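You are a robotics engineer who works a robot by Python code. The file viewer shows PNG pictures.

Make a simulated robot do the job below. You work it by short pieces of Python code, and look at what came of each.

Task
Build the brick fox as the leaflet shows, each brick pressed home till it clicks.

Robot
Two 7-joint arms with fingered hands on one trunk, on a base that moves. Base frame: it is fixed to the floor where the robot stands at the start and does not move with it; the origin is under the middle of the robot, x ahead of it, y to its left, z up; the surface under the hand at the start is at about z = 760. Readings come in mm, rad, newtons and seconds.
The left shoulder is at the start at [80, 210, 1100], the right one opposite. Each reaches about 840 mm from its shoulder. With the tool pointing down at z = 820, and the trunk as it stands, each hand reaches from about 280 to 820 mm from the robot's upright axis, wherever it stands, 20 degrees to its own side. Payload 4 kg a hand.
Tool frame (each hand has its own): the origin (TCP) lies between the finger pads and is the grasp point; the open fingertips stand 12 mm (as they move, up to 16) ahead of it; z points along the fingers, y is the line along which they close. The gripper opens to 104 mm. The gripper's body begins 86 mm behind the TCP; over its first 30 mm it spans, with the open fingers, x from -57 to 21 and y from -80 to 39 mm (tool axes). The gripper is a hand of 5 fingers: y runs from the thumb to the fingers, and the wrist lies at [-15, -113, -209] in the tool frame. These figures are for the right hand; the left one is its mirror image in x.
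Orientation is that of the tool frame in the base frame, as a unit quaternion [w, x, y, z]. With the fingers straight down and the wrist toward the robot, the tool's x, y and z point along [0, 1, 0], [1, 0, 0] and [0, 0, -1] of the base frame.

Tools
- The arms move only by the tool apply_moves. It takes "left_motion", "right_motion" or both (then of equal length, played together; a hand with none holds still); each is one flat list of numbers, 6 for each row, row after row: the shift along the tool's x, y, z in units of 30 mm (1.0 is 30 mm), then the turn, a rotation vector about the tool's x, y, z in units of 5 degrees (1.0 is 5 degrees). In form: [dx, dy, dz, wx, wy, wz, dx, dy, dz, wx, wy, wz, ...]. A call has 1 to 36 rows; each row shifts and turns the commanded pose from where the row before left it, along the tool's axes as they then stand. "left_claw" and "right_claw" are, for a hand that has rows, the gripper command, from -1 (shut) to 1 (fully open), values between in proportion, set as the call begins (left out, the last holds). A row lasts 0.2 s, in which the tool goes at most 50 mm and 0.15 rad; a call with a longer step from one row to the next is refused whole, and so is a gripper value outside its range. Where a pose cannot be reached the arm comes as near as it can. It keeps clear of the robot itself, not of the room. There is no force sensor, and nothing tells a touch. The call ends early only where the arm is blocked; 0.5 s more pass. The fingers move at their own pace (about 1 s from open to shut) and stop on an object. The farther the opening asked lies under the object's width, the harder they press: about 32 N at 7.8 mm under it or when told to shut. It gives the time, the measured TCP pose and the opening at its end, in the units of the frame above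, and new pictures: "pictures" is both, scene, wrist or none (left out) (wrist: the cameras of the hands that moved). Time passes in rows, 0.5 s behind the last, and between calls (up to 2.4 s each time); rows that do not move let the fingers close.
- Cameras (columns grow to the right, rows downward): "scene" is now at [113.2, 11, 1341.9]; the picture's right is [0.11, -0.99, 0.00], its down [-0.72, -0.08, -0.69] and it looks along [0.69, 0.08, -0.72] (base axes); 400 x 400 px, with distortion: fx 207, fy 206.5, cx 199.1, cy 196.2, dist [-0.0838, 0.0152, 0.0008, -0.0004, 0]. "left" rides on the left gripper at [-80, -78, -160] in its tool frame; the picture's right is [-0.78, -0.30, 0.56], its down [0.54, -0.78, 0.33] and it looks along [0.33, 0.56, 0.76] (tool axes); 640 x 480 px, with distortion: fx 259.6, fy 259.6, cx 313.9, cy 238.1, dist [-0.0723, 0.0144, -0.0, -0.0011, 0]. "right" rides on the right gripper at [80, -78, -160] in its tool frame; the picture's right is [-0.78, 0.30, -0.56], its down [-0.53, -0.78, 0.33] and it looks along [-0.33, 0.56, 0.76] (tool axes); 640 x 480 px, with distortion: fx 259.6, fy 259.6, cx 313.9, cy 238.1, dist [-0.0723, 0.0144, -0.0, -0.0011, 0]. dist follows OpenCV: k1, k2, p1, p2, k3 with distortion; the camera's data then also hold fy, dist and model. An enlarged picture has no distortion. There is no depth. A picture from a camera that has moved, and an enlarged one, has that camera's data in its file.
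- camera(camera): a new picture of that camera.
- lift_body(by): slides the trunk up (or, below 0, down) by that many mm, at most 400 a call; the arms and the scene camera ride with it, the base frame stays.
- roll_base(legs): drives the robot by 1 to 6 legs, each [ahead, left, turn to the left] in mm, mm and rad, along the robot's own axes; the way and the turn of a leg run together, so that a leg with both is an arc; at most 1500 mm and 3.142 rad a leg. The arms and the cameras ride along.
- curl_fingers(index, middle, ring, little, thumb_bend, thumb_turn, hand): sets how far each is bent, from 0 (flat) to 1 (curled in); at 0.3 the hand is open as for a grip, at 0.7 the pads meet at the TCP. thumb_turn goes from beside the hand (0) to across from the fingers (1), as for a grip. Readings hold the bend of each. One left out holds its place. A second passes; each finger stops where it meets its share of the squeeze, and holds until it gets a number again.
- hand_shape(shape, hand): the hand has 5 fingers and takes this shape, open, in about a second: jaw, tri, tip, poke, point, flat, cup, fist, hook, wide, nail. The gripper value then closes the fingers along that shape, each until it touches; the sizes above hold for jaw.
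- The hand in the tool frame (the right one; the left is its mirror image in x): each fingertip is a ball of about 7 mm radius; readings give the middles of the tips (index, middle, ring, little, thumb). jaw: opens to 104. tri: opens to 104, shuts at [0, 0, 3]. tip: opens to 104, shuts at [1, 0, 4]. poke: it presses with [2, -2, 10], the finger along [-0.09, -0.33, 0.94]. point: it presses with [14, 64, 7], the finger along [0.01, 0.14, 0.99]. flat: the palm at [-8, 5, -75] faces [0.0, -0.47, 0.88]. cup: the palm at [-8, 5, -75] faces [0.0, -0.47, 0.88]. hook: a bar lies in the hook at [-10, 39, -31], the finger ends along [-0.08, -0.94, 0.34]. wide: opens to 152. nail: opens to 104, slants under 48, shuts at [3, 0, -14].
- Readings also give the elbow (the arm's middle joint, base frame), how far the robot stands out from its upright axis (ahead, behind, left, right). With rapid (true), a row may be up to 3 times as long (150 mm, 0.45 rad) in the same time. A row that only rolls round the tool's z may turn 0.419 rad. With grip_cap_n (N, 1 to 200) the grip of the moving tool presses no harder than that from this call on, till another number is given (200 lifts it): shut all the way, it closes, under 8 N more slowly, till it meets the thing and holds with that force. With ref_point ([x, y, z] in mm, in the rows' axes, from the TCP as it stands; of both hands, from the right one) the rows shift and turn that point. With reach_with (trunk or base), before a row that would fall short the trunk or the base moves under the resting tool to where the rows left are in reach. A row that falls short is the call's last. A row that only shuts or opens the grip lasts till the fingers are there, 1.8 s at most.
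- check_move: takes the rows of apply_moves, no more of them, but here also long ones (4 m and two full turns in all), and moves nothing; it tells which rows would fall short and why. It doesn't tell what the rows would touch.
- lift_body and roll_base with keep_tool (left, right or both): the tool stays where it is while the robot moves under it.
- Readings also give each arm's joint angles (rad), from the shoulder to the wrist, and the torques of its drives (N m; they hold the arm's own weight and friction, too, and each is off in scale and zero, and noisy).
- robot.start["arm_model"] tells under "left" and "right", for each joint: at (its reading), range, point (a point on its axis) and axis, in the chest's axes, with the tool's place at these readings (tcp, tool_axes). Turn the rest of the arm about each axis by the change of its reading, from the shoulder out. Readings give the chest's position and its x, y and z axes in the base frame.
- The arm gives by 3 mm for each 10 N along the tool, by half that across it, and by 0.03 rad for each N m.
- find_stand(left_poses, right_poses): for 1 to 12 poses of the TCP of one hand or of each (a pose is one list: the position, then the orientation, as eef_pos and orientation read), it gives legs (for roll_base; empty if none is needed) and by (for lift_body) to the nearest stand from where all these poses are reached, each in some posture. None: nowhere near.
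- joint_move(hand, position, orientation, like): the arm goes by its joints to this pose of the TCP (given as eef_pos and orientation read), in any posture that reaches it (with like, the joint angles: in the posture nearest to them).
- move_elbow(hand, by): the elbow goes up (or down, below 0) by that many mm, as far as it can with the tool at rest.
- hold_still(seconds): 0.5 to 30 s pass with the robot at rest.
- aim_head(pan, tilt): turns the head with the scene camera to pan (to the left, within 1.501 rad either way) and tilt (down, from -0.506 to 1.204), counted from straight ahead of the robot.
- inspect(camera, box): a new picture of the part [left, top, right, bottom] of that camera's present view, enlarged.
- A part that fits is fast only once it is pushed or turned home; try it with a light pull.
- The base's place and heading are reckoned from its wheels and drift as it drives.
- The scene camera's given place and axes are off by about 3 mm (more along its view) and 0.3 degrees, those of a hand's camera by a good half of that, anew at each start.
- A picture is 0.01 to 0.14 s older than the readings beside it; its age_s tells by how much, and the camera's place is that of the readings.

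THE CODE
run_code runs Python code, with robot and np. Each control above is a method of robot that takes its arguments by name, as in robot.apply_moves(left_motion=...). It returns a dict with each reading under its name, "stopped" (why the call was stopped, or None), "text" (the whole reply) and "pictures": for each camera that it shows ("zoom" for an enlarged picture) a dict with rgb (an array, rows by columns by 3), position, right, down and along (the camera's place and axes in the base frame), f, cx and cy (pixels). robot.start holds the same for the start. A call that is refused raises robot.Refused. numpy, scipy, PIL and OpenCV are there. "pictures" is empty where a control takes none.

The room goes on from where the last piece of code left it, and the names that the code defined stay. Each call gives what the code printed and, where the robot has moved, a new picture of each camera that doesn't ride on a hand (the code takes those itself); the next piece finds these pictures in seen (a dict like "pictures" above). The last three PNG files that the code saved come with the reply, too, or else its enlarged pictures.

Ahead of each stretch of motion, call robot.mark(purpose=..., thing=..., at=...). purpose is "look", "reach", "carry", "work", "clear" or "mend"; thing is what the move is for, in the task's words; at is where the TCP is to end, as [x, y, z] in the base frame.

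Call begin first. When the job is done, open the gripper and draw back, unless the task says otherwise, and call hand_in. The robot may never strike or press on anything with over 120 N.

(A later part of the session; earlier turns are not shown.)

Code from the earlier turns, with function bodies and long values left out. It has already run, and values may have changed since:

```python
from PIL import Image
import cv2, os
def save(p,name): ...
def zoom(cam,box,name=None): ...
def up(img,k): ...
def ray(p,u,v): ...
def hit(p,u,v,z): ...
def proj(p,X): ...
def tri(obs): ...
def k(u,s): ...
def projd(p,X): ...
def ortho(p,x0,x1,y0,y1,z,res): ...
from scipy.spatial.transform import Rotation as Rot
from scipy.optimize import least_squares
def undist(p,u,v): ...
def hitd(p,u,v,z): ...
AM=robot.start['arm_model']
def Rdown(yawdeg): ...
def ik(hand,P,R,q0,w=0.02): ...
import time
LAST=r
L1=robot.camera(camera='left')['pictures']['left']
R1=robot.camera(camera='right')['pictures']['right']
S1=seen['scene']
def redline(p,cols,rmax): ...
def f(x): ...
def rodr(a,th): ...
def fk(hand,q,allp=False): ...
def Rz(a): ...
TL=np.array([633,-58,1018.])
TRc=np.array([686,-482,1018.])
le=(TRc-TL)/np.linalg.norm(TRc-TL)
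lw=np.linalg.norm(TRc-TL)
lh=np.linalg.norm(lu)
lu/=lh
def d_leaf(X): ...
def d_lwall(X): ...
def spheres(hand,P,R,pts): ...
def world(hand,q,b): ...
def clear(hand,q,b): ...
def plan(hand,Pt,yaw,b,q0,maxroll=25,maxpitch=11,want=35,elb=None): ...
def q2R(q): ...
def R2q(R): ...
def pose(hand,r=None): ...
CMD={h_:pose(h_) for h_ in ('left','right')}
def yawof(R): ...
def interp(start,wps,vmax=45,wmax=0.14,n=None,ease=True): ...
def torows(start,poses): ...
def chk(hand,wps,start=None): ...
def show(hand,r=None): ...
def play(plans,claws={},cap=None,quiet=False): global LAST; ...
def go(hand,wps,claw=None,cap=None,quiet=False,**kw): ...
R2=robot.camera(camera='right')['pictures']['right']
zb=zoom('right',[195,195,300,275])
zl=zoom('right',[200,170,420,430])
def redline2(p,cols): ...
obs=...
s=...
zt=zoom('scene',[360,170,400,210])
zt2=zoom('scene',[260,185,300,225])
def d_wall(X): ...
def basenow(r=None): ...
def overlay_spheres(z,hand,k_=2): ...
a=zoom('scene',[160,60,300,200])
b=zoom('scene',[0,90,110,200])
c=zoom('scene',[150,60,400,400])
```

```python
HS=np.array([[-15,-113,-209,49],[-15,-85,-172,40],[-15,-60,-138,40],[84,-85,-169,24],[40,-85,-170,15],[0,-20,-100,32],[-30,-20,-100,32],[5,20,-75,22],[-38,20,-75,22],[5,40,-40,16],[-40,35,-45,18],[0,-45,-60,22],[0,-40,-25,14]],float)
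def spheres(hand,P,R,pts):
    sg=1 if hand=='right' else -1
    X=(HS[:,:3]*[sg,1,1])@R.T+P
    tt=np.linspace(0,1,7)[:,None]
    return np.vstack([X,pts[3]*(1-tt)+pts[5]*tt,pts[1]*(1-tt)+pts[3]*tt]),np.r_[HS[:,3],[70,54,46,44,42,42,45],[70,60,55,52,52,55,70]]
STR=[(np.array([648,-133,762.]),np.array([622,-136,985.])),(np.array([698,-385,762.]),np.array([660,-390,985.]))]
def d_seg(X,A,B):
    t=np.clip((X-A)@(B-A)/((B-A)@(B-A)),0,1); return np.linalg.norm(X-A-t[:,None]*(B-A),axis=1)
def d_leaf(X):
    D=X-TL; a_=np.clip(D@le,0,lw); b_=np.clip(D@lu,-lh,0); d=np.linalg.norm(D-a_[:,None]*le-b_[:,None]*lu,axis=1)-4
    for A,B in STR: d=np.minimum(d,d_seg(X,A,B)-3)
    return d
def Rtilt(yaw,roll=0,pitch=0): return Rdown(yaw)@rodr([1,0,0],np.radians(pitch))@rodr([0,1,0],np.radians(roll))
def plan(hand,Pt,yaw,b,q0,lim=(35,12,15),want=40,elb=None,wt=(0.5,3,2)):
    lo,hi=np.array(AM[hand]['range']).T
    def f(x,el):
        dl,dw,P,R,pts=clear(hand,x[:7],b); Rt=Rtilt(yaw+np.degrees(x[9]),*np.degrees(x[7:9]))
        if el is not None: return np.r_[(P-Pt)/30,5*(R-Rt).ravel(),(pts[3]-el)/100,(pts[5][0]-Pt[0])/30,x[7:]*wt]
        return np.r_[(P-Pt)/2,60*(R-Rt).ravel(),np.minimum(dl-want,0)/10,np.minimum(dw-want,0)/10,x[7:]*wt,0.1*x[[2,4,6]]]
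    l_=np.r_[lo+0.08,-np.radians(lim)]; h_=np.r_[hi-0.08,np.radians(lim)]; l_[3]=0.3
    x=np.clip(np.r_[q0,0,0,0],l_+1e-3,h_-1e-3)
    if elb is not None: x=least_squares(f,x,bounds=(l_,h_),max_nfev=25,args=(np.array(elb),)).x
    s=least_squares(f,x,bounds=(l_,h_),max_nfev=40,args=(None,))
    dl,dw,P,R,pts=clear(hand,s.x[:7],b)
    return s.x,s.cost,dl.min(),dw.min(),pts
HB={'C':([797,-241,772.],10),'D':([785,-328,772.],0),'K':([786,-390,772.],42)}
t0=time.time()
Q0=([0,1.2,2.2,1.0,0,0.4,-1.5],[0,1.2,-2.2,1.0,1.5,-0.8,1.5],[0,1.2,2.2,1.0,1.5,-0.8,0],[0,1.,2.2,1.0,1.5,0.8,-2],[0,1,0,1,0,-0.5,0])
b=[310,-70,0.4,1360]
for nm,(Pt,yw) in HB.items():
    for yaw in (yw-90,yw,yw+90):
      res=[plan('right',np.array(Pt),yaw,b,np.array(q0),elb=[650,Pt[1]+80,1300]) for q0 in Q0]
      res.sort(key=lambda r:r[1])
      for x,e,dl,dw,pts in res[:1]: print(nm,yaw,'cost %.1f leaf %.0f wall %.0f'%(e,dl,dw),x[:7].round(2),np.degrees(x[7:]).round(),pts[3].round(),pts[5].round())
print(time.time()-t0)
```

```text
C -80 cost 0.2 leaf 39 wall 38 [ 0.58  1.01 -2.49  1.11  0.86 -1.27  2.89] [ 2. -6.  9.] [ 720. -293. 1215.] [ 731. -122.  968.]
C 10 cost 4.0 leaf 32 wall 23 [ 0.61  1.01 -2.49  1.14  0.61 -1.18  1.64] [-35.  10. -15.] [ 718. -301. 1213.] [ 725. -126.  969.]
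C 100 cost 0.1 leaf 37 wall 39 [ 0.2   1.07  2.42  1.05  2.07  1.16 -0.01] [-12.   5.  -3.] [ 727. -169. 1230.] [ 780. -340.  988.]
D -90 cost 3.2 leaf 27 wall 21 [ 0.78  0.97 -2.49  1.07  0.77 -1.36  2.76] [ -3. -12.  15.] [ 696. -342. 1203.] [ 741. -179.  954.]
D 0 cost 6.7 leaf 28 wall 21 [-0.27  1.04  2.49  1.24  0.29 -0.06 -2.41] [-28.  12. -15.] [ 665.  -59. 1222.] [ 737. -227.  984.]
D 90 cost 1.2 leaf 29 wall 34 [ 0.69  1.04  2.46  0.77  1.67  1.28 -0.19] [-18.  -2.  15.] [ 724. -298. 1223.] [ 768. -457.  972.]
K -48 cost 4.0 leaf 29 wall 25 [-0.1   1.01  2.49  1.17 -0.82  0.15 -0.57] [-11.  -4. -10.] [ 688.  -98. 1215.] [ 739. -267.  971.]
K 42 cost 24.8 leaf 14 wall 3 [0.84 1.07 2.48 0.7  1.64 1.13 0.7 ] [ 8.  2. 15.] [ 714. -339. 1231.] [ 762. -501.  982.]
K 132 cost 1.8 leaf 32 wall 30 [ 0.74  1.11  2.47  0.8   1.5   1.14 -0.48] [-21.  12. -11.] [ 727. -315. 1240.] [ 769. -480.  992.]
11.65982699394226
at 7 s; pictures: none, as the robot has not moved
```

```python
from scipy.ndimage import map_coordinates
G=dict(p=16.0,gap=0.1,hb=19.2,hp=6.4,sr=4.8,si=3.0,sh=3.4,lip=3.2,base=6.4)
def T_(P,R=None):
    T=np.eye(4); T[:3,3]=P
    if R is not None: T[:3,:3]=R
    return T
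def Tz(x,y,z,yawdeg): return T_([x,y,z],Rz(np.radians(yawdeg)))
def inv(T): return T_(-T[:3,:3].T@T[:3,3],T[:3,:3].T)
def app(T,X): return np.asarray(X)@T[:3,:3].T+T[:3,3]
def dT(T): 
    R=T[:3,:3]; return '[%.2f %.2f %.2f] yaw %.2f tilt(zx,zy) %.2f %.2f'%(*T[:3,3],np.degrees(np.arctan2(R[1,0],R[0,0])),np.degrees(R[0,2]),np.degrees(R[1,2]))
# part frame: origin at the middle of the underside; a slope falls toward +x
def shape(kind,nx,ny):
    p=G['p']; a=nx*p/2-G['gap']; b=ny*p/2-G['gap']
    h={'brick':G['hb'],'slope':G['hb'],'plate':G['hp'],'tile':G['hp'],'round':G['hp'],'base':G['base']}[kind]
    studs=[((i-(nx-1)/2)*p,(j-(ny-1)/2)*p) for i in range(nx) for j in range(ny)]
    if kind=='tile': studs=[]
    prof=[(-a,0),(a,0),(a,h),(-a,h)]
    if kind=='slope': studs=[s for s in studs if s[0]<0]; prof=[(-a,0),(a,0),(a,G['lip']),(0,h),(-a,h)]
    pr=np.array(prof,float); e=np.roll(pr,-1,0)-pr; n=np.stack([e[:,1],np.zeros(len(e)),-e[:,0]],1); n/=np.linalg.norm(n,axis=1)[:,None]
    planes=[(n[i],n[i]@[pr[i,0],0,pr[i,1]]) for i in range(len(pr))]+[(np.array([0,1.,0]),b),(np.array([0,-1.,0]),b)]
    P=[];Tn=[];K=[]
    def line(A,B,kd):
        A=np.array(A,float);B=np.array(B,float);L=np.linalg.norm(B-A); m=max(2,int(L/(1.5 if kind!='base' else 4)))
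        for t in np.linspace(min(1.0,L/3)/L,1-min(1.0,L/3)/L,m): P.append(A+(B-A)*t);Tn.append((B-A)/L);K.append(kd)
    def circ(x,y,z,r,m,kd):
        for t in np.arange(m)*2*np.pi/m: P.append([x+r*np.cos(t),y+r*np.sin(t),z]);Tn.append([-np.sin(t),np.cos(t),0]);K.append(kd)
    if kind=='round':
        circ(0,0,h,a,40,0); circ(0,0,0,a,40,1)
        planes=[(np.array([np.cos(t),np.sin(t),0]),a*0.995) for t in np.arange(24)*np.pi/12]+[(np.array([0,0,1.]),h),(np.array([0,0,-1.]),0)]
    else:
        for i in range(len(pr)):
            x,z=pr[i]; x2,z2=pr[(i+1)%len(pr)]
            line((x,-b,z),(x,b,z),1 if z==0 else 0)
            for sy in (-b,b): line((x,sy,z),(x2,sy,z2),1 if z==0 and z2==0 else 0)
    m=10 if kind=='base' else 20
    for x,y in studs: circ(x,y,h+G['sh'],G['sr'],m,2); circ(x,y,h+G['sh'],G['si'],m,3)
    return dict(P=np.array(P),T=np.array(Tn),K=np.array(K),N=np.array([q[0] for q in planes]),D=np.array([q[1] for q in planes]),studs=np.array(studs).reshape(-1,2),h=h,a=a,b=b,kind=kind)
def occl(sh,T,X,C,eps=0.25):
    Ti=inv(T); x=app(Ti,X); c=app(Ti,C); d=c-x; d/=np.linalg.norm(d,axis=1)[:,None]
    num=(sh['D']-eps)[None]-x@sh['N'].T; den=d@sh['N'].T; den=np.where(np.abs(den)<1e-9,1e-9,den); t=num/den
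    o=np.maximum(np.where(den<0,t,-1e9).max(1),0)<np.where(den>0,t,1e9).min(1)
    if len(sh['studs']):
        t0=np.maximum((sh['h']-x[:,2])/d[:,2],0); t1=(sh['h']+G['sh']-eps-x[:,2])/d[:,2]; ii=np.where((t1>t0)&~o)[0]
        if len(ii):
            w=sh['studs'][None]-x[ii,None,:2]; dd=d[ii,None,:2]; tt=np.clip((w*dd).sum(2)/((dd*dd).sum(2)+1e-9),t0[ii,None],t1[ii,None])
            o[ii]|=(np.linalg.norm(w-tt[...,None]*dd,axis=2)<G['sr']+0.3).any(1)
    return o
def caps_occl(caps,X,C):
    o=np.zeros(len(X),bool); d=C-X; L=np.linalg.norm(d,axis=1); d=d/L[:,None]
    for S,r in caps:
        w=S-X; t=np.clip((w*d).sum(1),0,L); o|=np.linalg.norm(w-t[:,None]*d,axis=1)<r
    return o
def prep(v):
    if 'lg' not in v: v['lg']=cv2.GaussianBlur(np.log(np.asarray(v['rgb']).astype(np.float32)+20),(0,0),0.7)
    return v['lg']
def visible(group,T,v,others=(),caps=(),kinds=(0,1,2,3)):
    X=np.vstack([app(Tl,s['P']) for s,Tl in group]); Tn=np.vstack([s['T']@Tl[:3,:3].T for s,Tl in group]); K=np.concatenate([s['K'] for s,_ in group])
    W=app(T,X); uv=proj(v,W); H,Wd=v['rgb'].shape[:2]; C=np.array(v['position'])
    ok=(uv[:,0]>6)&(uv[:,0]<Wd-7)&(uv[:,1]>6)&(uv[:,1]<H-7)&np.isin(K,kinds)&((W-C)@v['along']>20); X,Tn,K,W=X[ok],Tn[ok],K[ok],W[ok]
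    for s,Tw in [(s,T@Tl) for s,Tl in group]+list(others):
        if not len(X): break
        ok=~occl(s,Tw,W,C); X,Tn,K,W=X[ok],Tn[ok],K[ok],W[ok]
    if len(X) and len(caps): ok=~caps_occl(caps,W,C); X,Tn,K=X[ok],Tn[ok],K[ok]
    return X,Tn,K
def search(v,W,Tw,wmm):
    lg=prep(v); uv=proj(v,W); t=proj(v,W+0.1*Tw)-uv; t/=np.linalg.norm(t,axis=1)[:,None]+1e-9; n=np.stack([-t[:,1],t[:,0]],1)
    sc=v['f']/np.median((W-v['position'])@v['along']); w=max(1.5,wmm*sc); s=np.arange(-np.ceil(w)-1,np.ceil(w)+1.01,0.5)
    prof=0
    for o in (-1.2,0,1.2):
        q=(uv[:,None]+o*t[:,None]+s[None,:,None]*n[:,None]).astype(np.float32); prof=prof+cv2.remap(lg,q[...,0],q[...,1],cv2.INTER_CUBIC,borderMode=cv2.BORDER_REPLICATE)/3
    g=np.linalg.norm(prof[:,2:]-prof[:,:-2],axis=2); s=s[1:-1]
    pk=np.zeros_like(g); pk[:,1:-1]=np.where((g[:,1:-1]>=g[:,:-2])&(g[:,1:-1]>g[:,2:]),g[:,1:-1],0)
    j=np.clip((np.sqrt(pk)*np.exp(-0.5*(s/w/0.7)**2)).argmax(1),1,len(s)-2); i=np.arange(len(W))
    a_,b_,c_=g[i,j-1],g[i,j],g[i,j+1]; off=s[j]+0.5*np.clip(0.5*(a_-c_)/(a_-2*b_+c_-1e-9),-1,1)
    return uv+off[:,None]*n,n,np.clip(pk[i,j]/0.08,0,1)*(pk[i,j]>0.015),sc
def pert(T,x,c): 
    R=Rot.from_rotvec(np.radians(x[3:6])).as_matrix(); return T_(c+x[:3]-R@c,R)@T
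def fit(group,T,views,dof='xyw',others=(),caps=(),ws=(2.0,1.2,0.7,0.45,0.35),kinds=(0,1,2,3),prior=None,info=False):
    if isinstance(group,dict): group=[(group,np.eye(4))]
    idx=['xyzuvw'.index(c) for c in dof]; Tp=T.copy(); c0=T[:3,3].copy()
    vis=None
    for it,w in enumerate(ws):
        if it in (0,2): vis=[visible(group,T,v,others,caps,kinds) for v in views]
        dat=[]
        for v,(X,Tn,K) in zip(views,vis):
            if len(X)<3: continue
            W=app(T,X); q,n,wt,sc=search(v,W,Tn@T[:3,:3].T,w); dat.append((v,W,q,n,wt*np.where(K==1,0.5,1),sc,K))
        c=T[:3,3].copy(); x=np.zeros(6)
        for _ in range(6):
            Hh=np.eye(len(idx))*1e-3; gg=np.zeros(len(idx)); rs=[]; D=pert(np.eye(4),x,c)
            for v,W,q,n,wt,sc,K in dat:
                W2=app(D,W); u0=proj(v,W2); r=((u0-q)*n).sum(1)/sc; J=[]
                for i in idx:
                    dv=np.eye(3)[i]*0.01 if i<3 else np.cross(np.eye(3)[i-3],W2-c-x[:3])*np.radians(0.01)
                    J.append(((proj(v,W2+dv)-u0)*n).sum(1)/sc/0.01)
                J=np.array(J).T; ww=wt/(1+(r/max(0.3*w,0.5/sc))**2)*min(1,(sc/5))**2; Hh+=J.T@(J*ww[:,None]); gg+=J.T@(ww*r); rs.append(r[wt>0])
            if prior is not None:
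                Tc=pert(T,x,c); e=np.r_[Tc[:3,3]-c0,np.degrees(Rot.from_matrix(Tc[:3,:3]@Tp[:3,:3].T).as_rotvec())][idx]; pw=(0.3/np.array(prior,float)[idx])**2; Hh+=np.diag(pw); gg+=pw*e
            x[idx]-=np.linalg.solve(Hh,gg)
        T=pert(T,x,c)
    r=np.concatenate(rs); N=sum(len(d[1]) for d in dat)
    fit.q=dict(n=N,inl=round(float((np.abs(r)<0.2).sum()/N),2),med=round(float(np.median(np.abs(r))),3),sd=(0.3*np.sqrt(np.diag(np.linalg.inv(Hh)))).round(2).tolist())
    fit.dat=dat
    return T
def coarse(group,T,views,rng=6,yr=10,others=(),caps=(),st=1.0,ys=3,axes=None):
    if isinstance(group,dict): group=[(group,np.eye(4))]
    ax=np.eye(3)[:2] if axes is None else np.array(axes)
    g=np.arange(-rng,rng+.01,st); D=np.array([a*ax[0]+b*ax[1] for a in g for b in g]); best=(-1,None)
    pre=[]
    for v in views:
        X,Tn,K=visible(group,T,v,others,caps)
        if len(X)<5: continue
        sel=np.random.default_rng(0).permutation(len(X))[:300]; sc=v['f']/((T[:3,3]-v['position'])@v['along'])
        lg=prep(v); gx=cv2.Sobel(lg,cv2.CV_32F,1,0)/8; gy=cv2.Sobel(lg,cv2.CV_32F,0,1)/8; m=np.sqrt((gx**2+gy**2).sum(2))+1e-6; wt=np.minimum(m/0.05,1)/m**2
        J=cv2.GaussianBlur(np.stack([(gx*gx).sum(2)*wt,(gx*gy).sum(2)*wt,(gy*gy).sum(2)*wt],-1),(0,0),max(1,0.35*st*sc)); pre.append((v,X[sel],Tn[sel],J))
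    for yw in np.arange(-yr,yr+.01,ys):
        T2=pert(T,np.r_[0,0,0,0,0,yw],T[:3,3]); S=0
        for v,X,Tn,J in pre:
            W=app(T2,X); uv=proj(v,W); t=proj(v,W+0.1*Tn@T2[:3,:3].T)-uv; t/=np.linalg.norm(t,axis=1)[:,None]+1e-9; nx,ny=-t[:,1],t[:,0]
            q=proj(v,(W[None]+D[:,None]).reshape(-1,3)).reshape(len(D),len(W),2).astype(np.float32); j=cv2.remap(J,q[...,0],q[...,1],cv2.INTER_LINEAR)
            S=S+(j[...,0]*(nx*nx-0.5*ny*ny)+3*j[...,1]*nx*ny+j[...,2]*(ny*ny-0.5*nx*nx)).mean(1)
        if S.max()>best[0]: best=(S.max(),T_(D[S.argmax()])@T2)
    return best[1]
def draw(v,items,k_=2,caps=(),gain=1.0):
    im=up(np.clip(255*(np.asarray(v['rgb'])/255.)**(1/gain),0,255).astype(np.uint8),k_).copy(); allp=[]
    items=[([(g,np.eye(4))] if isinstance(g,dict) else g,T) for g,T in items]
    for i,(g,T) in enumerate(items):
        oth=[(s,T2@Tl) for j,(g2,T2) in enumerate(items) if j!=i for s,Tl in g2]
        X,_,_=visible(g,T,v,oth,caps)
        if len(X):
            for u in (proj(v,app(T,X))+0.5)*k_-0.5: cv2.circle(im,(int(round(u[0]*8)),int(round(u[1]*8))),9,[(0,255,255),(255,0,255),(255,255,0),(0,255,0)][i%4],-1,cv2.LINE_AA,3)
    return im
FULL={}
def look(cam,X,rad=30,minw=None):
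    p=robot.camera(camera=cam)['pictures'][cam]; FULL[cam]=p
    return lookat(cam,X,rad)
def lookat(cam,X,rad=30):
    p=FULL[cam]; H,W=p['rgb'].shape[:2]; X=np.array(X,float)
    uv=projd(p,X+rad*np.vstack([p['right'],-p['right'],p['down'],-p['down']])); c=uv.mean(0); hh=max(np.ptp(uv[:,1])/2,np.ptp(uv[:,0])/2*H/W,H/12); hw=hh*W/H
    hw=min(hw,W/2); hh=min(hh,H/2); c=np.clip(c,[hw,hh],[W-hw,H-hh])
    return zoom(cam,[c[0]-hw,c[1]-hh,c[0]+hw,c[1]+hh])
B22=shape('brick',2,2); BASE=shape('base',12,6)
t0=time.time(); items=[]
for nm,(Pt,yw) in HB.items():
    T=coarse(B22,Tz(Pt[0],Pt[1],760,yw),[zb]); T=fit(B22,T,[zb]); print(nm,dT(T),fit.q); items.append((B22,T))
Image.fromarray(draw(zb,items)).save('a.png')
vL=look('left',[600,312,766],110); vS=look('scene',[600,312,766],110)
Tb=Tz(598,312,760,-100)
for v in (vL,vS):
    T=coarse(BASE,Tb,[v],rng=7,yr=2,ys=1); T=fit(BASE,T,[v],'xyzw'); print(dT(T),fit.q)
    Image.fromarray(draw(v,[(BASE,T)])).save('b.png' if v is vL else 'c.png')
print(time.time()-t0)
```

```text
C [796.65 -239.66 760.00] yaw 11.86 tilt(zx,zy) 0.00 0.00 {'n': 324, 'inl': 0.5, 'med': 0.196, 'sd': [0.06, 0.08, 0.29]}
D [783.72 -326.42 760.00] yaw 0.34 tilt(zx,zy) 0.00 0.00 {'n': 313, 'inl': 0.55, 'med': 0.17, 'sd': [0.06, 0.09, 0.31]}
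K [784.28 -388.13 760.00] yaw 41.21 tilt(zx,zy) 0.00 0.00 {'n': 322, 'inl': 0.38, 'med': 0.263, 'sd': [0.09, 0.11, 0.46]}
[602.06 317.11 757.16] yaw -99.71 tilt(zx,zy) 0.00 0.00 {'n': 1633, 'inl': 0.46, 'med': 0.222, 'sd': [0.03, 0.04, 0.24, 0.03]}
[602.92 312.83 756.17] yaw -99.87 tilt(zx,zy) 0.00 0.00 {'n': 1656, 'inl': 0.6, 'med': 0.135, 'sd': [0.17, 0.09, 0.36, 0.03]}
7.351651430130005
at 7 s; pictures: a.png, b.png, c.png
```

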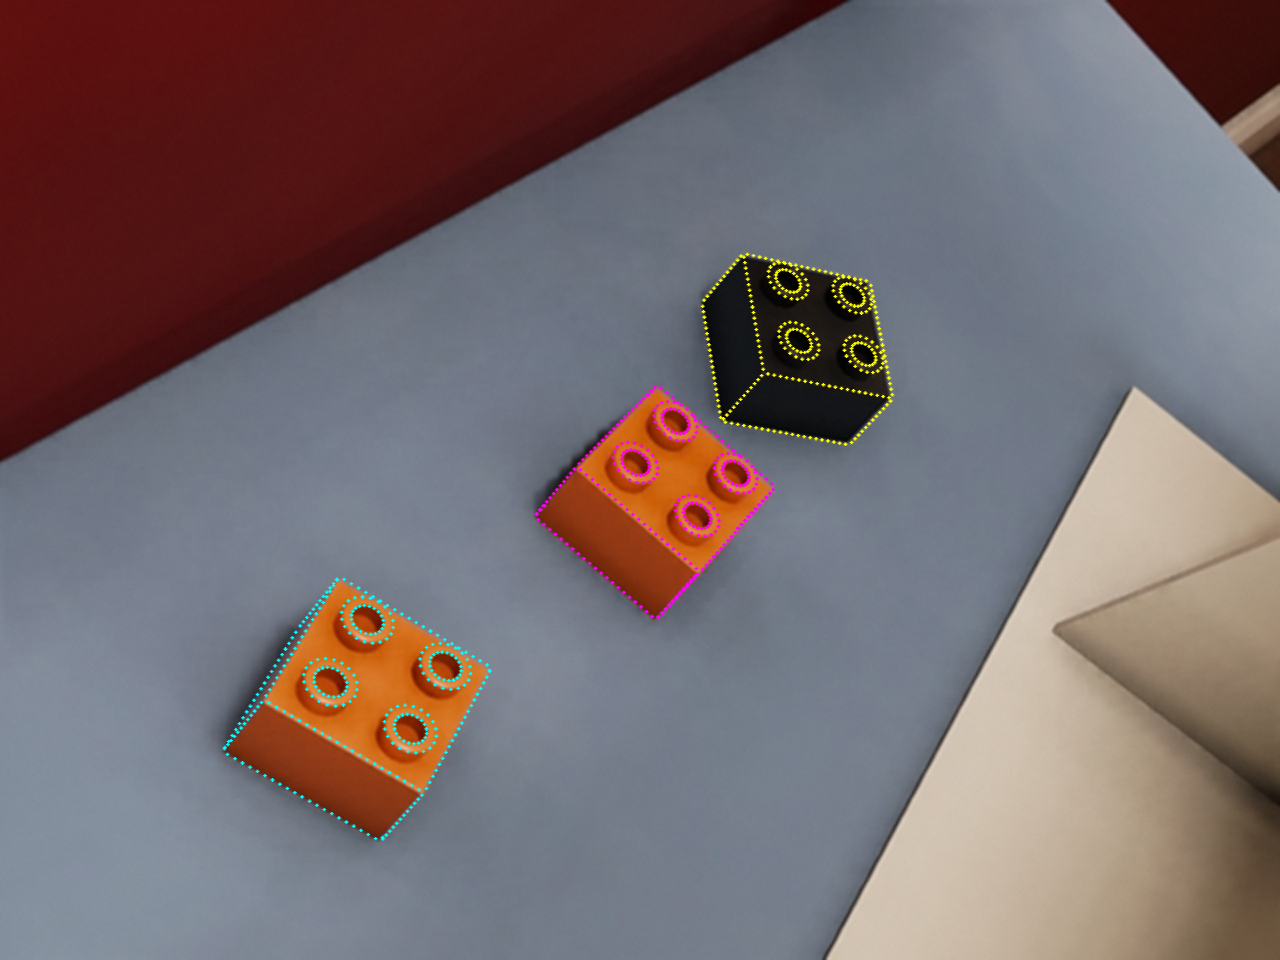

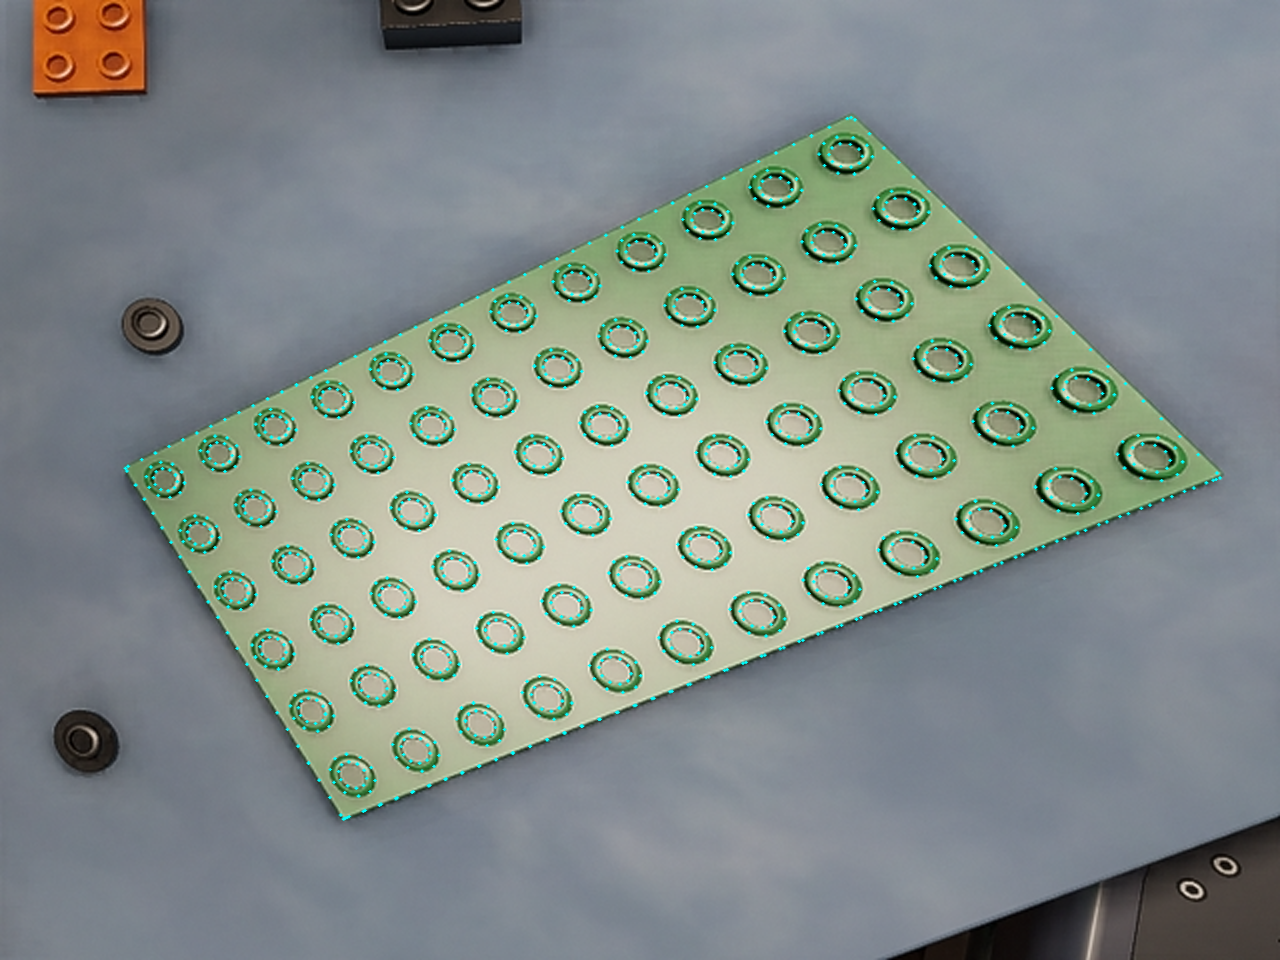

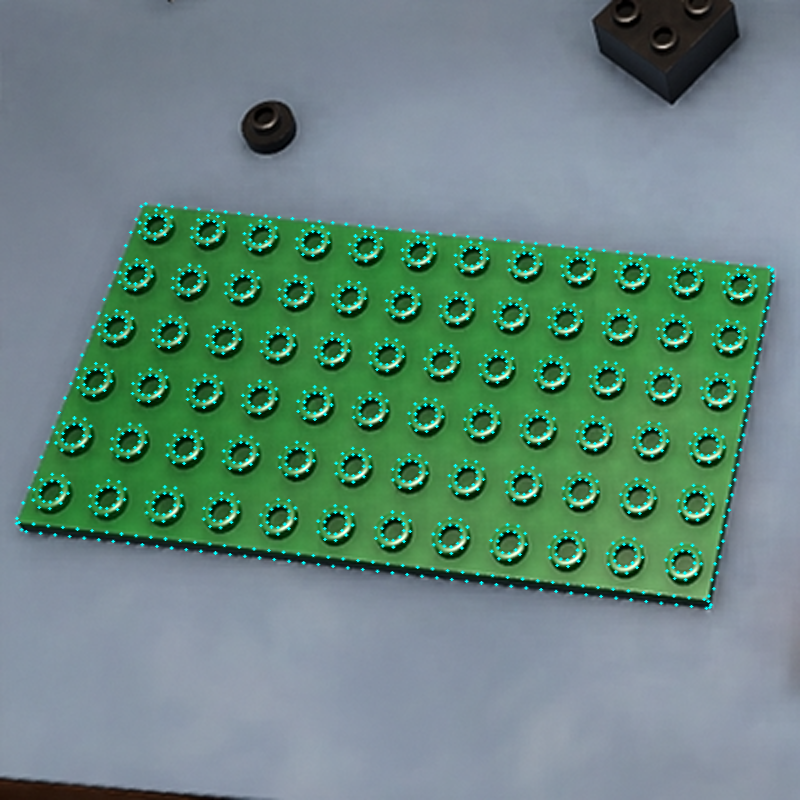

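```python
SPEC=dict(K1=('brick',2,2,712,250,42),K2=('brick',2,2,784,-388,41),OA=('brick',2,2,541,77,12),OB=('brick',2,2,708,500,35),OC=('brick',2,2,797,-240,12),OD=('brick',2,2,784,-326,0),
 WP1=('plate',6,2,783,443,52),WP2=('plate',6,2,638,73,25),O24=('brick',4,2,526,170,82),W22=('brick',2,2,872,268,0),O23=('brick',3,2,612,540,30),T22=('tile',2,2,672,149,-22),
 P22=('plate',2,2,768,328,42),P24=('plate',4,2,823,-64,90),T12=('tile',2,1,866,447,24),E1=('round',1,1,691,373,0),E2=('round',1,1,616,462,0),S1=('slope',2,1,738,176,72),S2=('slope',2,1,517,17,-145),WS=('slope',2,2,858,380,-147))
SH={n:shape(*s[:3]) for n,s in SPEC.items()}
TP={n:Tz(s[3],s[4],759,s[5]) for n,s in SPEC.items()}
def crop(v,im,T,rad,k_=2,size=300):
    u=proj(v,T[:3,3]+[0,0,6])[0]*k_; r=rad*v['f']*k_/((T[:3,3]-v['position'])@v['along'])
    return cv2.warpAffine(im,np.array([[size/2/r,0,size/2-u[0]*size/2/r],[0,size/2/r,size/2-u[1]*size/2/r]]),(size,size),flags=cv2.INTER_AREA)
tiles=[]
FULL['left']=robot.camera(camera='left')['pictures']['left']; FULL['scene']=robot.camera(camera='scene')['pictures']['scene']; FULL['right']=robot.camera(camera='right')['pictures']['right']
for n in SPEC:
    cam='right' if n in('K2','OC','OD','WP2','S2','P24') else 'scene' if n in('OA','O24') else 'left'
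    v=lookat(cam,TP[n][:3,3],max(SH[n]['a']+20,40)); rd=SPEC[n][0]=='round'
    T=coarse(SH[n],TP[n],[v],rng=8,yr=0 if rd else 9); T=fit(SH[n],T,[v],'xy' if rd else 'xyw'); TP[n]=T; print(n,cam,dT(T),fit.q['inl'])
    t=crop(v,draw(v,[(SH[n],T)]),T,SH[n]['a']*1.3+14); cv2.putText(t,n,(5,20),0,0.7,(255,255,255),2); tiles.append(t)
Image.fromarray(np.vstack([np.hstack(tiles[i:i+5]) for i in range(0,20,5)])).save('a.png')
```

```text
K1 left [715.59 248.75 759.00] yaw 49.25 tilt(zx,zy) 0.00 0.00 0.65
K2 right [784.39 -389.46 759.00] yaw 41.11 tilt(zx,zy) 0.00 0.00 0.43
OA scene [547.96 77.21 759.00] yaw 1.72 tilt(zx,zy) 0.00 0.00 0.15
OB left [705.45 501.81 759.00] yaw 45.43 tilt(zx,zy) 0.00 0.00 0.67
OC right [796.72 -240.51 759.00] yaw 11.63 tilt(zx,zy) 0.00 0.00 0.54
OD right [783.71 -327.40 759.00] yaw 0.23 tilt(zx,zy) 0.00 0.00 0.57
WP1 left [782.95 439.89 759.00] yaw 52.62 tilt(zx,zy) 0.00 0.00 0.68
WP2 right [638.95 69.09 759.00] yaw 24.74 tilt(zx,zy) 0.00 0.00 0.56
O24 scene [527.02 165.09 759.00] yaw 81.16 tilt(zx,zy) 0.00 0.00 0.53
W22 left [872.01 267.80 759.00] yaw 1.66 tilt(zx,zy) 0.00 0.00 0.61
O23 left [613.29 540.26 759.00] yaw 32.61 tilt(zx,zy) 0.00 0.00 0.76
T22 left [671.38 147.44 759.00] yaw -23.77 tilt(zx,zy) 0.00 0.00 0.64
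P22 left [768.46 326.75 759.00] yaw 49.27 tilt(zx,zy) 0.00 0.00 0.65
P24 right [822.83 -68.43 759.00] yaw 91.32 tilt(zx,zy) 0.00 0.00 0.62
T12 left [865.70 444.57 759.00] yaw 25.95 tilt(zx,zy) 0.00 0.00 0.48
E1 left [691.16 371.19 759.00] yaw 0.00 tilt(zx,zy) 0.00 0.00 0.66
E2 left [616.17 459.99 759.00] yaw 0.00 tilt(zx,zy) 0.00 0.00 0.75
S1 left [739.75 175.30 759.00] yaw 67.42 tilt(zx,zy) 0.00 0.00 0.51
S2 right [517.50 15.86 759.00] yaw -138.43 tilt(zx,zy) 0.00 0.00 0.59
WS left [860.56 377.99 759.00] yaw -140.43 tilt(zx,zy) 0.00 0.00 0.59
at 7 s; pictures: a.png
```

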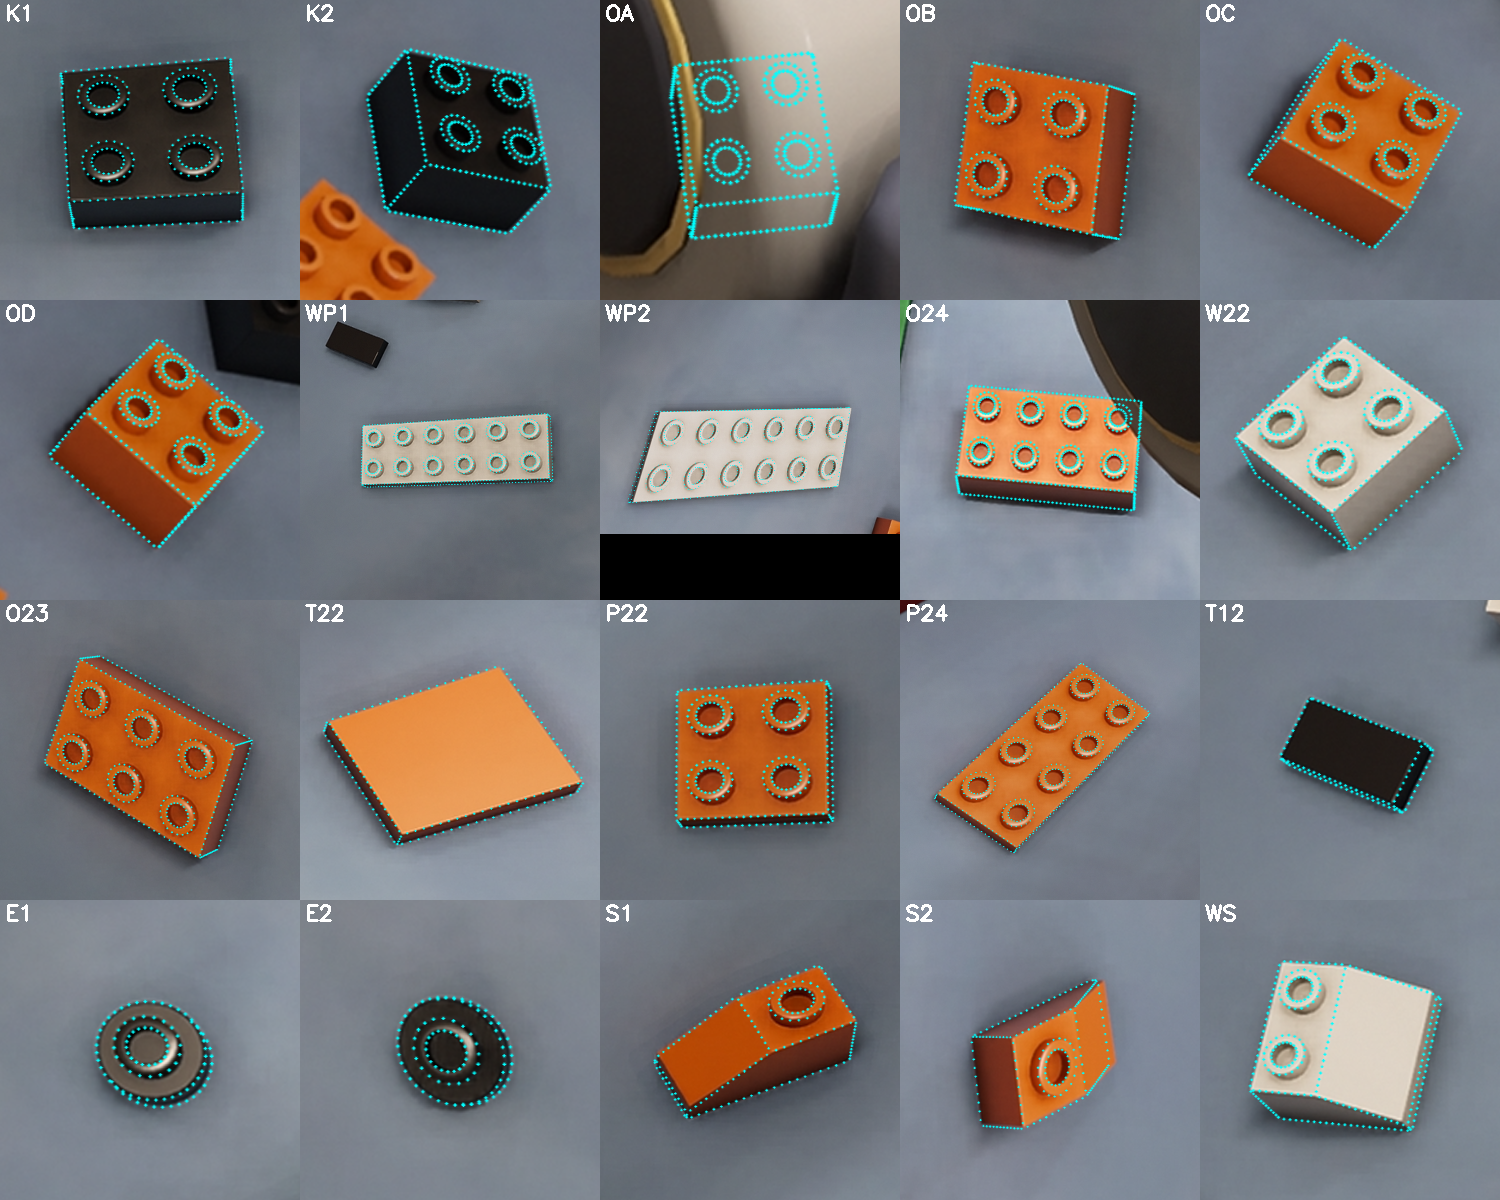

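```python
TP['OA']=Tz(541,74,759,12)
A=np.array
wr=[(A([590,-90,1120.]),Rtilt(-40,0,-15)),(A([470,-240,1050.]),Rtilt(15,0,-15)),(A([400,-240,940.]),Rtilt(55,0,-15))]
wl=[(A([700,300,920.]),Rdown(-32)),(A([715.6,248.8,820]),Rdown(-40.7))]
print(chk('right',wr)); print(chk('left',wl))
robot.mark(purpose='reach',thing='black 2x2 brick',at=[715.6,248.8,770])
LAST=robot.hand_shape(shape='tri',hand='left'); print(LAST['left_fingertips'],LAST['left_bend'],LAST['left_finger_gap'])
pr=interp(CMD['right'],wr); pl=interp(CMD['left'],wl,n=len(pr)); print(len(pr),len(pl))
def clawfor(g): return 2*g/104-1
r=play({'left':pl,'right':pr},{'left':clawfor(52)})
print(LAST['left_fingertips'],LAST['left_bend'])
v=look('left',TP['K1'][:3,3]+[0,0,20],55); save(FULL['left'],'a.png'); Image.fromarray(draw(v,[(SH['K1'],TP['K1'])],gain=1.5)).save('b.png')
save(robot.camera(camera='right')['pictures']['right'],'c.png')
```

```text
right hand would fall short: row 11, 12, 13, 14, 15, 16 (row 11: the arm would meet the robot's body; short by 16.0 mm and 0.105 rad; another posture of the arm reaches the last pose; with reach_with the robot looks for a place from which the rows are in reach)
right fingertips at the last pose, as now bent (base frame): [[427.0, -190.0, 955.0], [442.0, -199.0, 954.0], [455.0, -210.0, 958.0], [464.0, -224.0, 976.0], [367.0, -286.0, 925.0]]
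every row is in reach
left fingertips at the last pose, as now bent (base frame): [[754.0, 208.0, 818.0], [766.0, 220.0, 817.0], [777.0, 232.0, 821.0], [785.0, 245.0, 840.0], [669.0, 288.0, 819.0]]
[[-8.0, 58.3, 2.2], [8.7, 59.2, 3.9], [24.8, -6.7, -52.0], [36.1, -9.1, -55.3], [0.0, -59.7, 1.9]] [0.31, 0.3, 0.93, 0.92, 0.3, 0.97] 102.2
18 18
left t 11.3 P [698.5 301.2 921.6] yaw -32.0 P-cmd [-17.1  52.4 101.6] rot err [0.11 0.3  8.7 ] gap 52.4 stopped None 
   q [1.114, 0.923, -1.23, 1.93, 0.902, -1.417, 0.162] elbow [424.2, 561.8, 983.5] chest z 1169.4
right t 11.3 P [ 483.1 -235.8 1064.3] yaw 8.0 P-cmd [ 83.1   4.2 124.3] rot err [  0.15  -0.1  -46.97] gap 103.8 stopped None 
   q [-0.15, 1.991, 1.473, 2.157, -1.274, -2.023, -2.201] elbow [504.9, -40.2, 1293.3] chest z 1169.4
[[-8.9, 32.8, 4.1], [9.4, 33.3, 3.7], [25.2, -7.2, -54.7], [35.6, -8.0, -62.2], [0.2, -33.8, 2.8]] [0.5, 0.5, 0.95, 0.96, 0.51, 1.0]
at 11 s; pictures: scene, a.png, b.png, c.png
```

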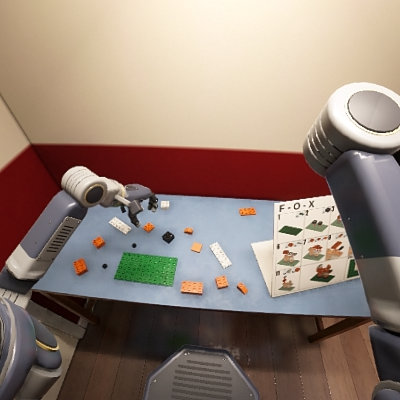

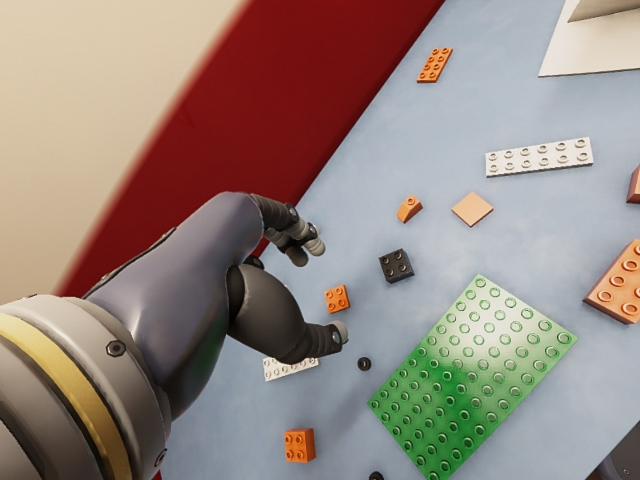

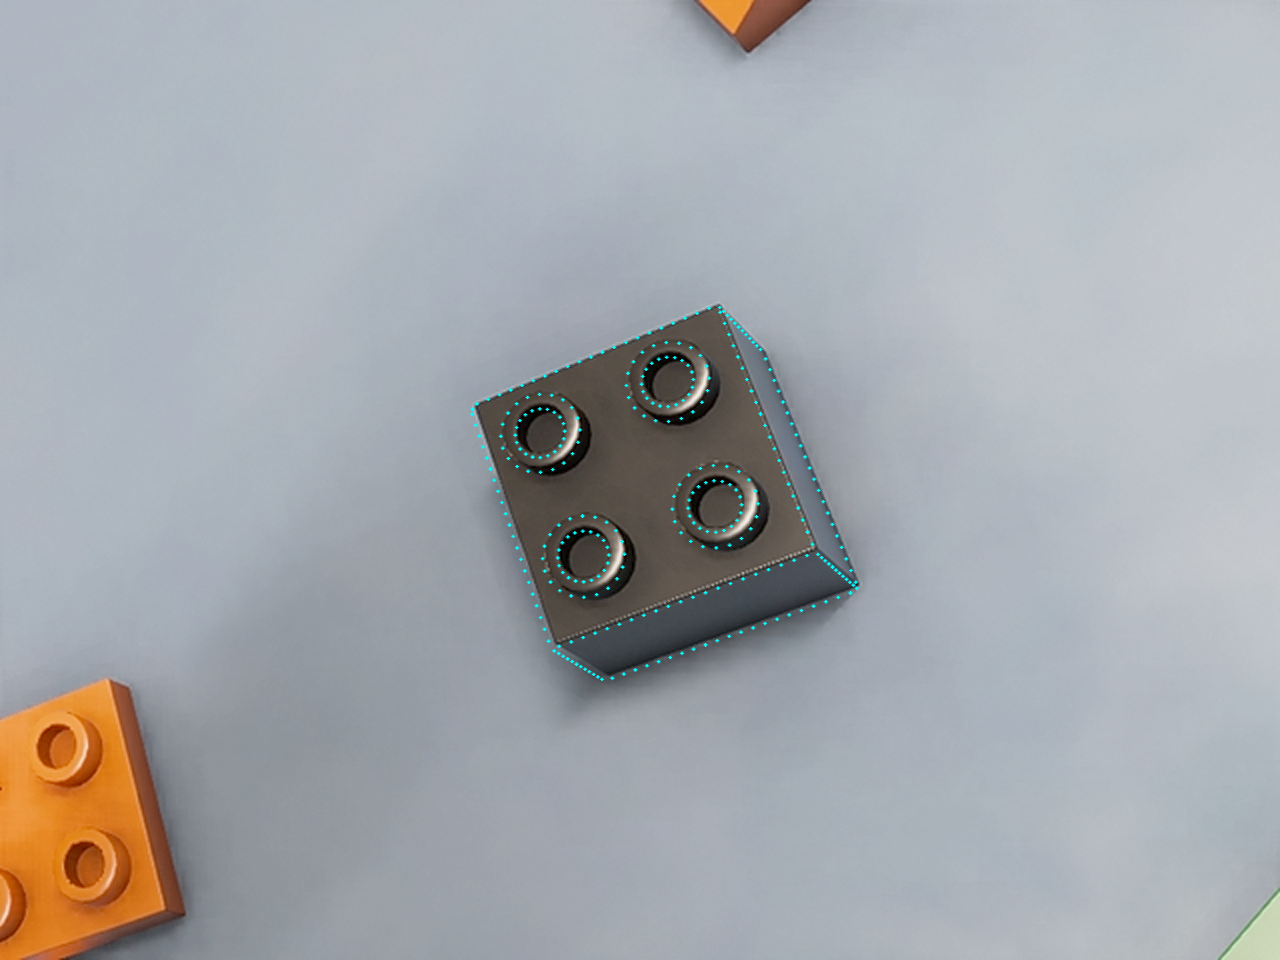

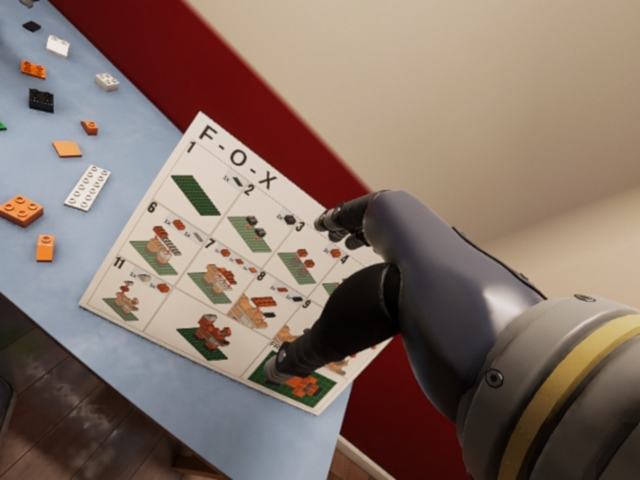

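```python
print(LAST['text'][:300])
Pm=pose('left')[0]; i=int(np.argmin([np.linalg.norm(p[0]-Pm) for p in pl])); print(i,pl[i][0],Pm-pl[i][0]); CMD['left']=pl[i]; CMD['right']=pose('right')
def play(plans,claws={},cap=None,quiet=False,check=True):
    global LAST
    N=max(len(v) for v in plans.values()); kw={}
    assert N<=36,N
    for hd,ps in plans.items(): kw[hd+'_motion']=torows(CMD[hd],ps+[ps[-1]]*(N-len(ps)))
    if check:
        t=robot.check_move(**kw)['text']
        if not t.startswith('every row is in reach'): raise RuntimeError(t[:400])
    for hd in plans:
        if claws.get(hd) is not None: kw[hd+'_claw']=float(claws[hd])
    if cap is not None: kw['grip_cap_n']=cap
    r=robot.apply_moves(**kw); LAST=r; bad=bool(r['stopped'])
    for hd,ps in plans.items():
        CMD[hd]=(np.array(ps[-1][0]),ps[-1][1]); bad|=np.linalg.norm(pose(hd)[0]-CMD[hd][0])>22
        if not quiet or bad: show(hd)
    if bad: print(r['text'][:300]); raise RuntimeError('stopped or short: %s'%r['stopped'])
    return r
FULL['right']=robot.camera(camera='right')['pictures']['right']
def rotcrop(box,ang):
    z=zoom('right',box)['rgb']; M=cv2.getRotationMatrix2D((320,240),ang,1.4); M[:,2]+=[30,110]; return cv2.warpAffine(z,M,(700,700),flags=cv2.INTER_CUBIC)
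Image.fromarray(np.vstack([np.hstack([rotcrop([200,190,307,270],28),rotcrop([245,222,352,302],28)]),np.hstack([rotcrop([70,255,177,335],28),rotcrop([150,297,257,377],28)])])).save('a.png')
```

```text
t: 11.3
left_eef_pos: [698.5, 301.2, 921.6]
left_orientation: [-0.002, 0.875, 0.485, -0.002]
left_finger_gap: 52.4
left_shape: tri
left_bend: [0.5, 0.5, 0.95, 0.96, 0.51, 1.0]
left_fingertips: [[-8.9, 32.8, 4.1], [9.4, 33.3, 3.7], [25.2, -7.2, -54.7], [35.6, -8.0, -62.2], [0.2, -33.8, 2.8]]
left_joi
11 [700.04432771 299.85470763 919.74797788] [-1.54432771  1.34529237  1.85202212]
at 11 s; pictures: a.png
```

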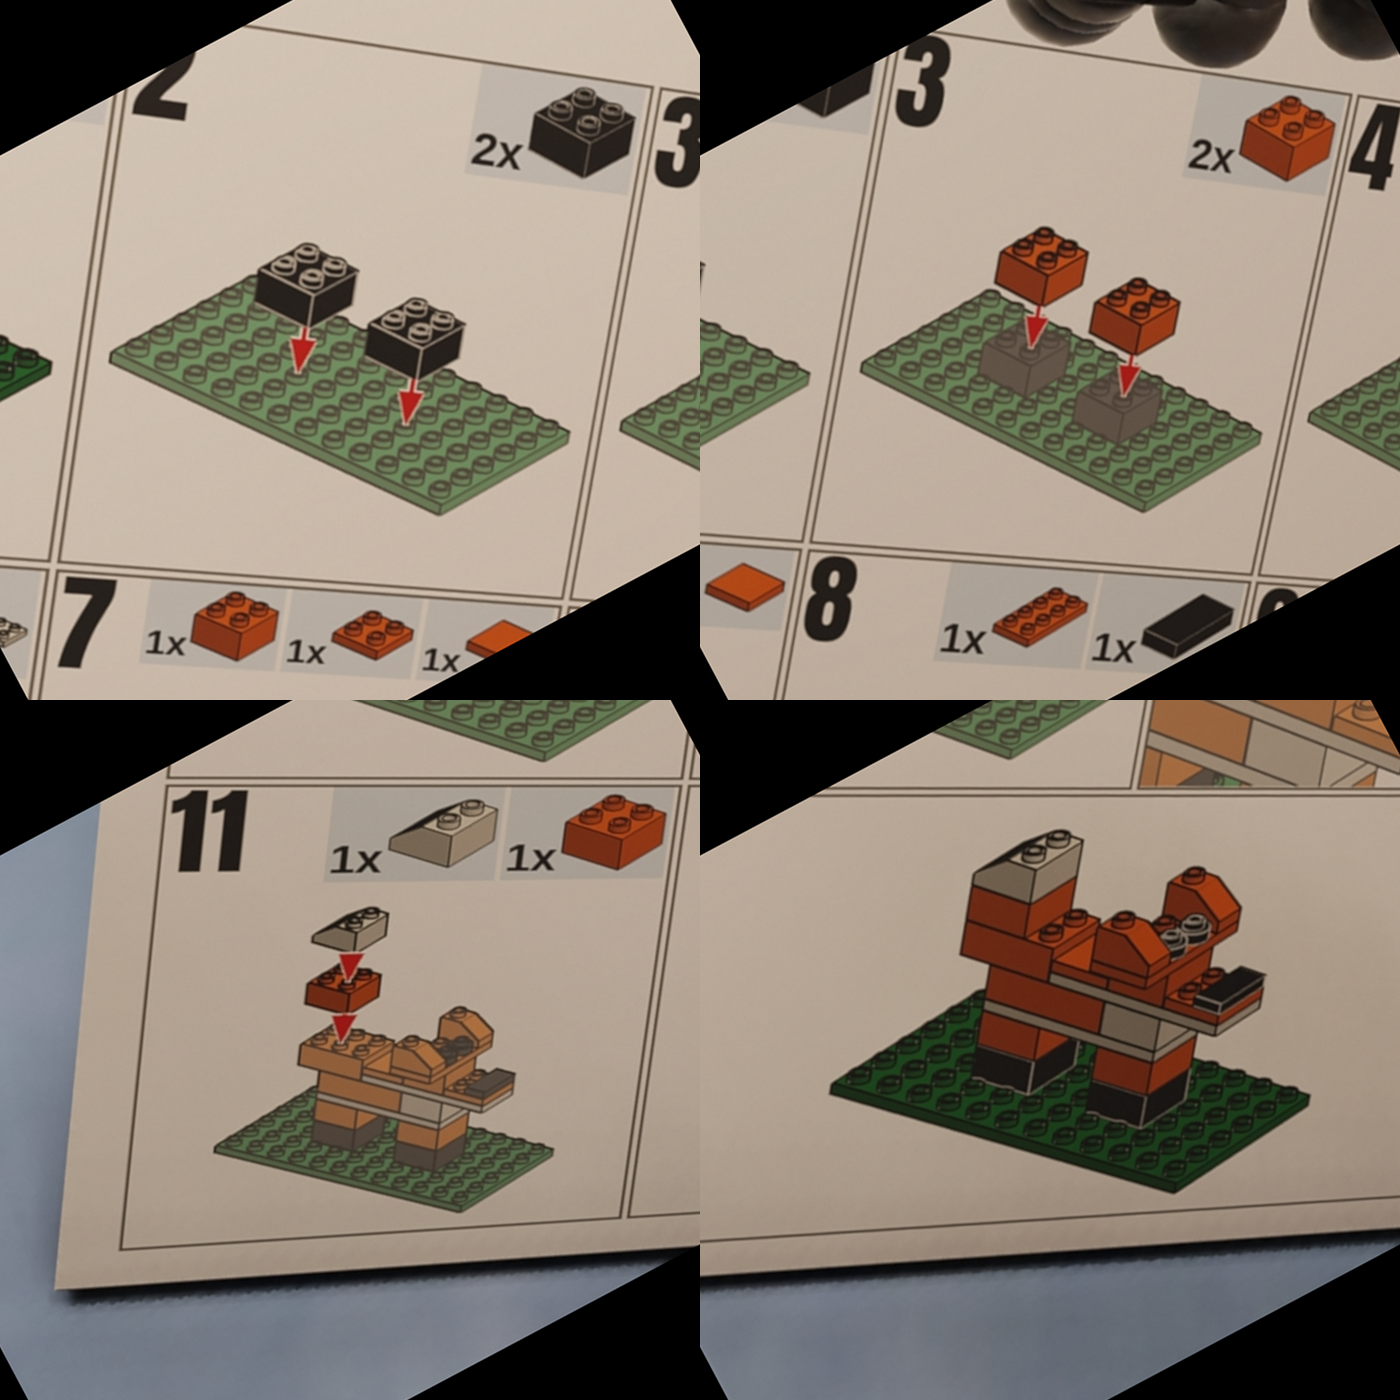

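```python
FULL['left']=robot.camera(camera='left')['pictures']['left']
vb=lookat('left',[602,315,766],85); vk=lookat('left',TP['K1'][:3,3]+[0,0,10],25); vo=lookat('left',TP['OB'][:3,3]+[0,0,10],25); vw=lookat('left',TP['WP2'][:3,3]+[0,0,5],45); vp=lookat('left',TP['P22'][:3,3]+[0,0,5],25)
v24=lookat('left',TP['O24'][:3,3]+[0,20,10],20)
Image.fromarray(np.vstack([np.hstack([vo['rgb'],vw['rgb']]),np.hstack([vp['rgb'],v24['rgb']])])).save('a.png')
Tb=Tz(602,317,757.2,-99.7); Tb=coarse(BASE,Tb,[vb],rng=4,yr=1,ys=1); Tb=fit(BASE,Tb,[vb],'xyzuvw'); print(dT(Tb),fit.q)
Image.fromarray(draw(vb,[(BASE,Tb)])).save('b.png')
vb2=lookat('left',app(Tb,[70,-30,6]),20); Image.fromarray(draw(vb2,[(BASE,Tb)])).save('c.png')
```

```text
[602.02 316.40 760.01] yaw -99.59 tilt(zx,zy) -0.01 -0.27 {'n': 1453, 'inl': 0.71, 'med': 0.118, 'sd': [0.03, 0.03, 0.13, 0.14, 0.21, 0.02]}
at 11 s; pictures: a.png, b.png, c.png
```

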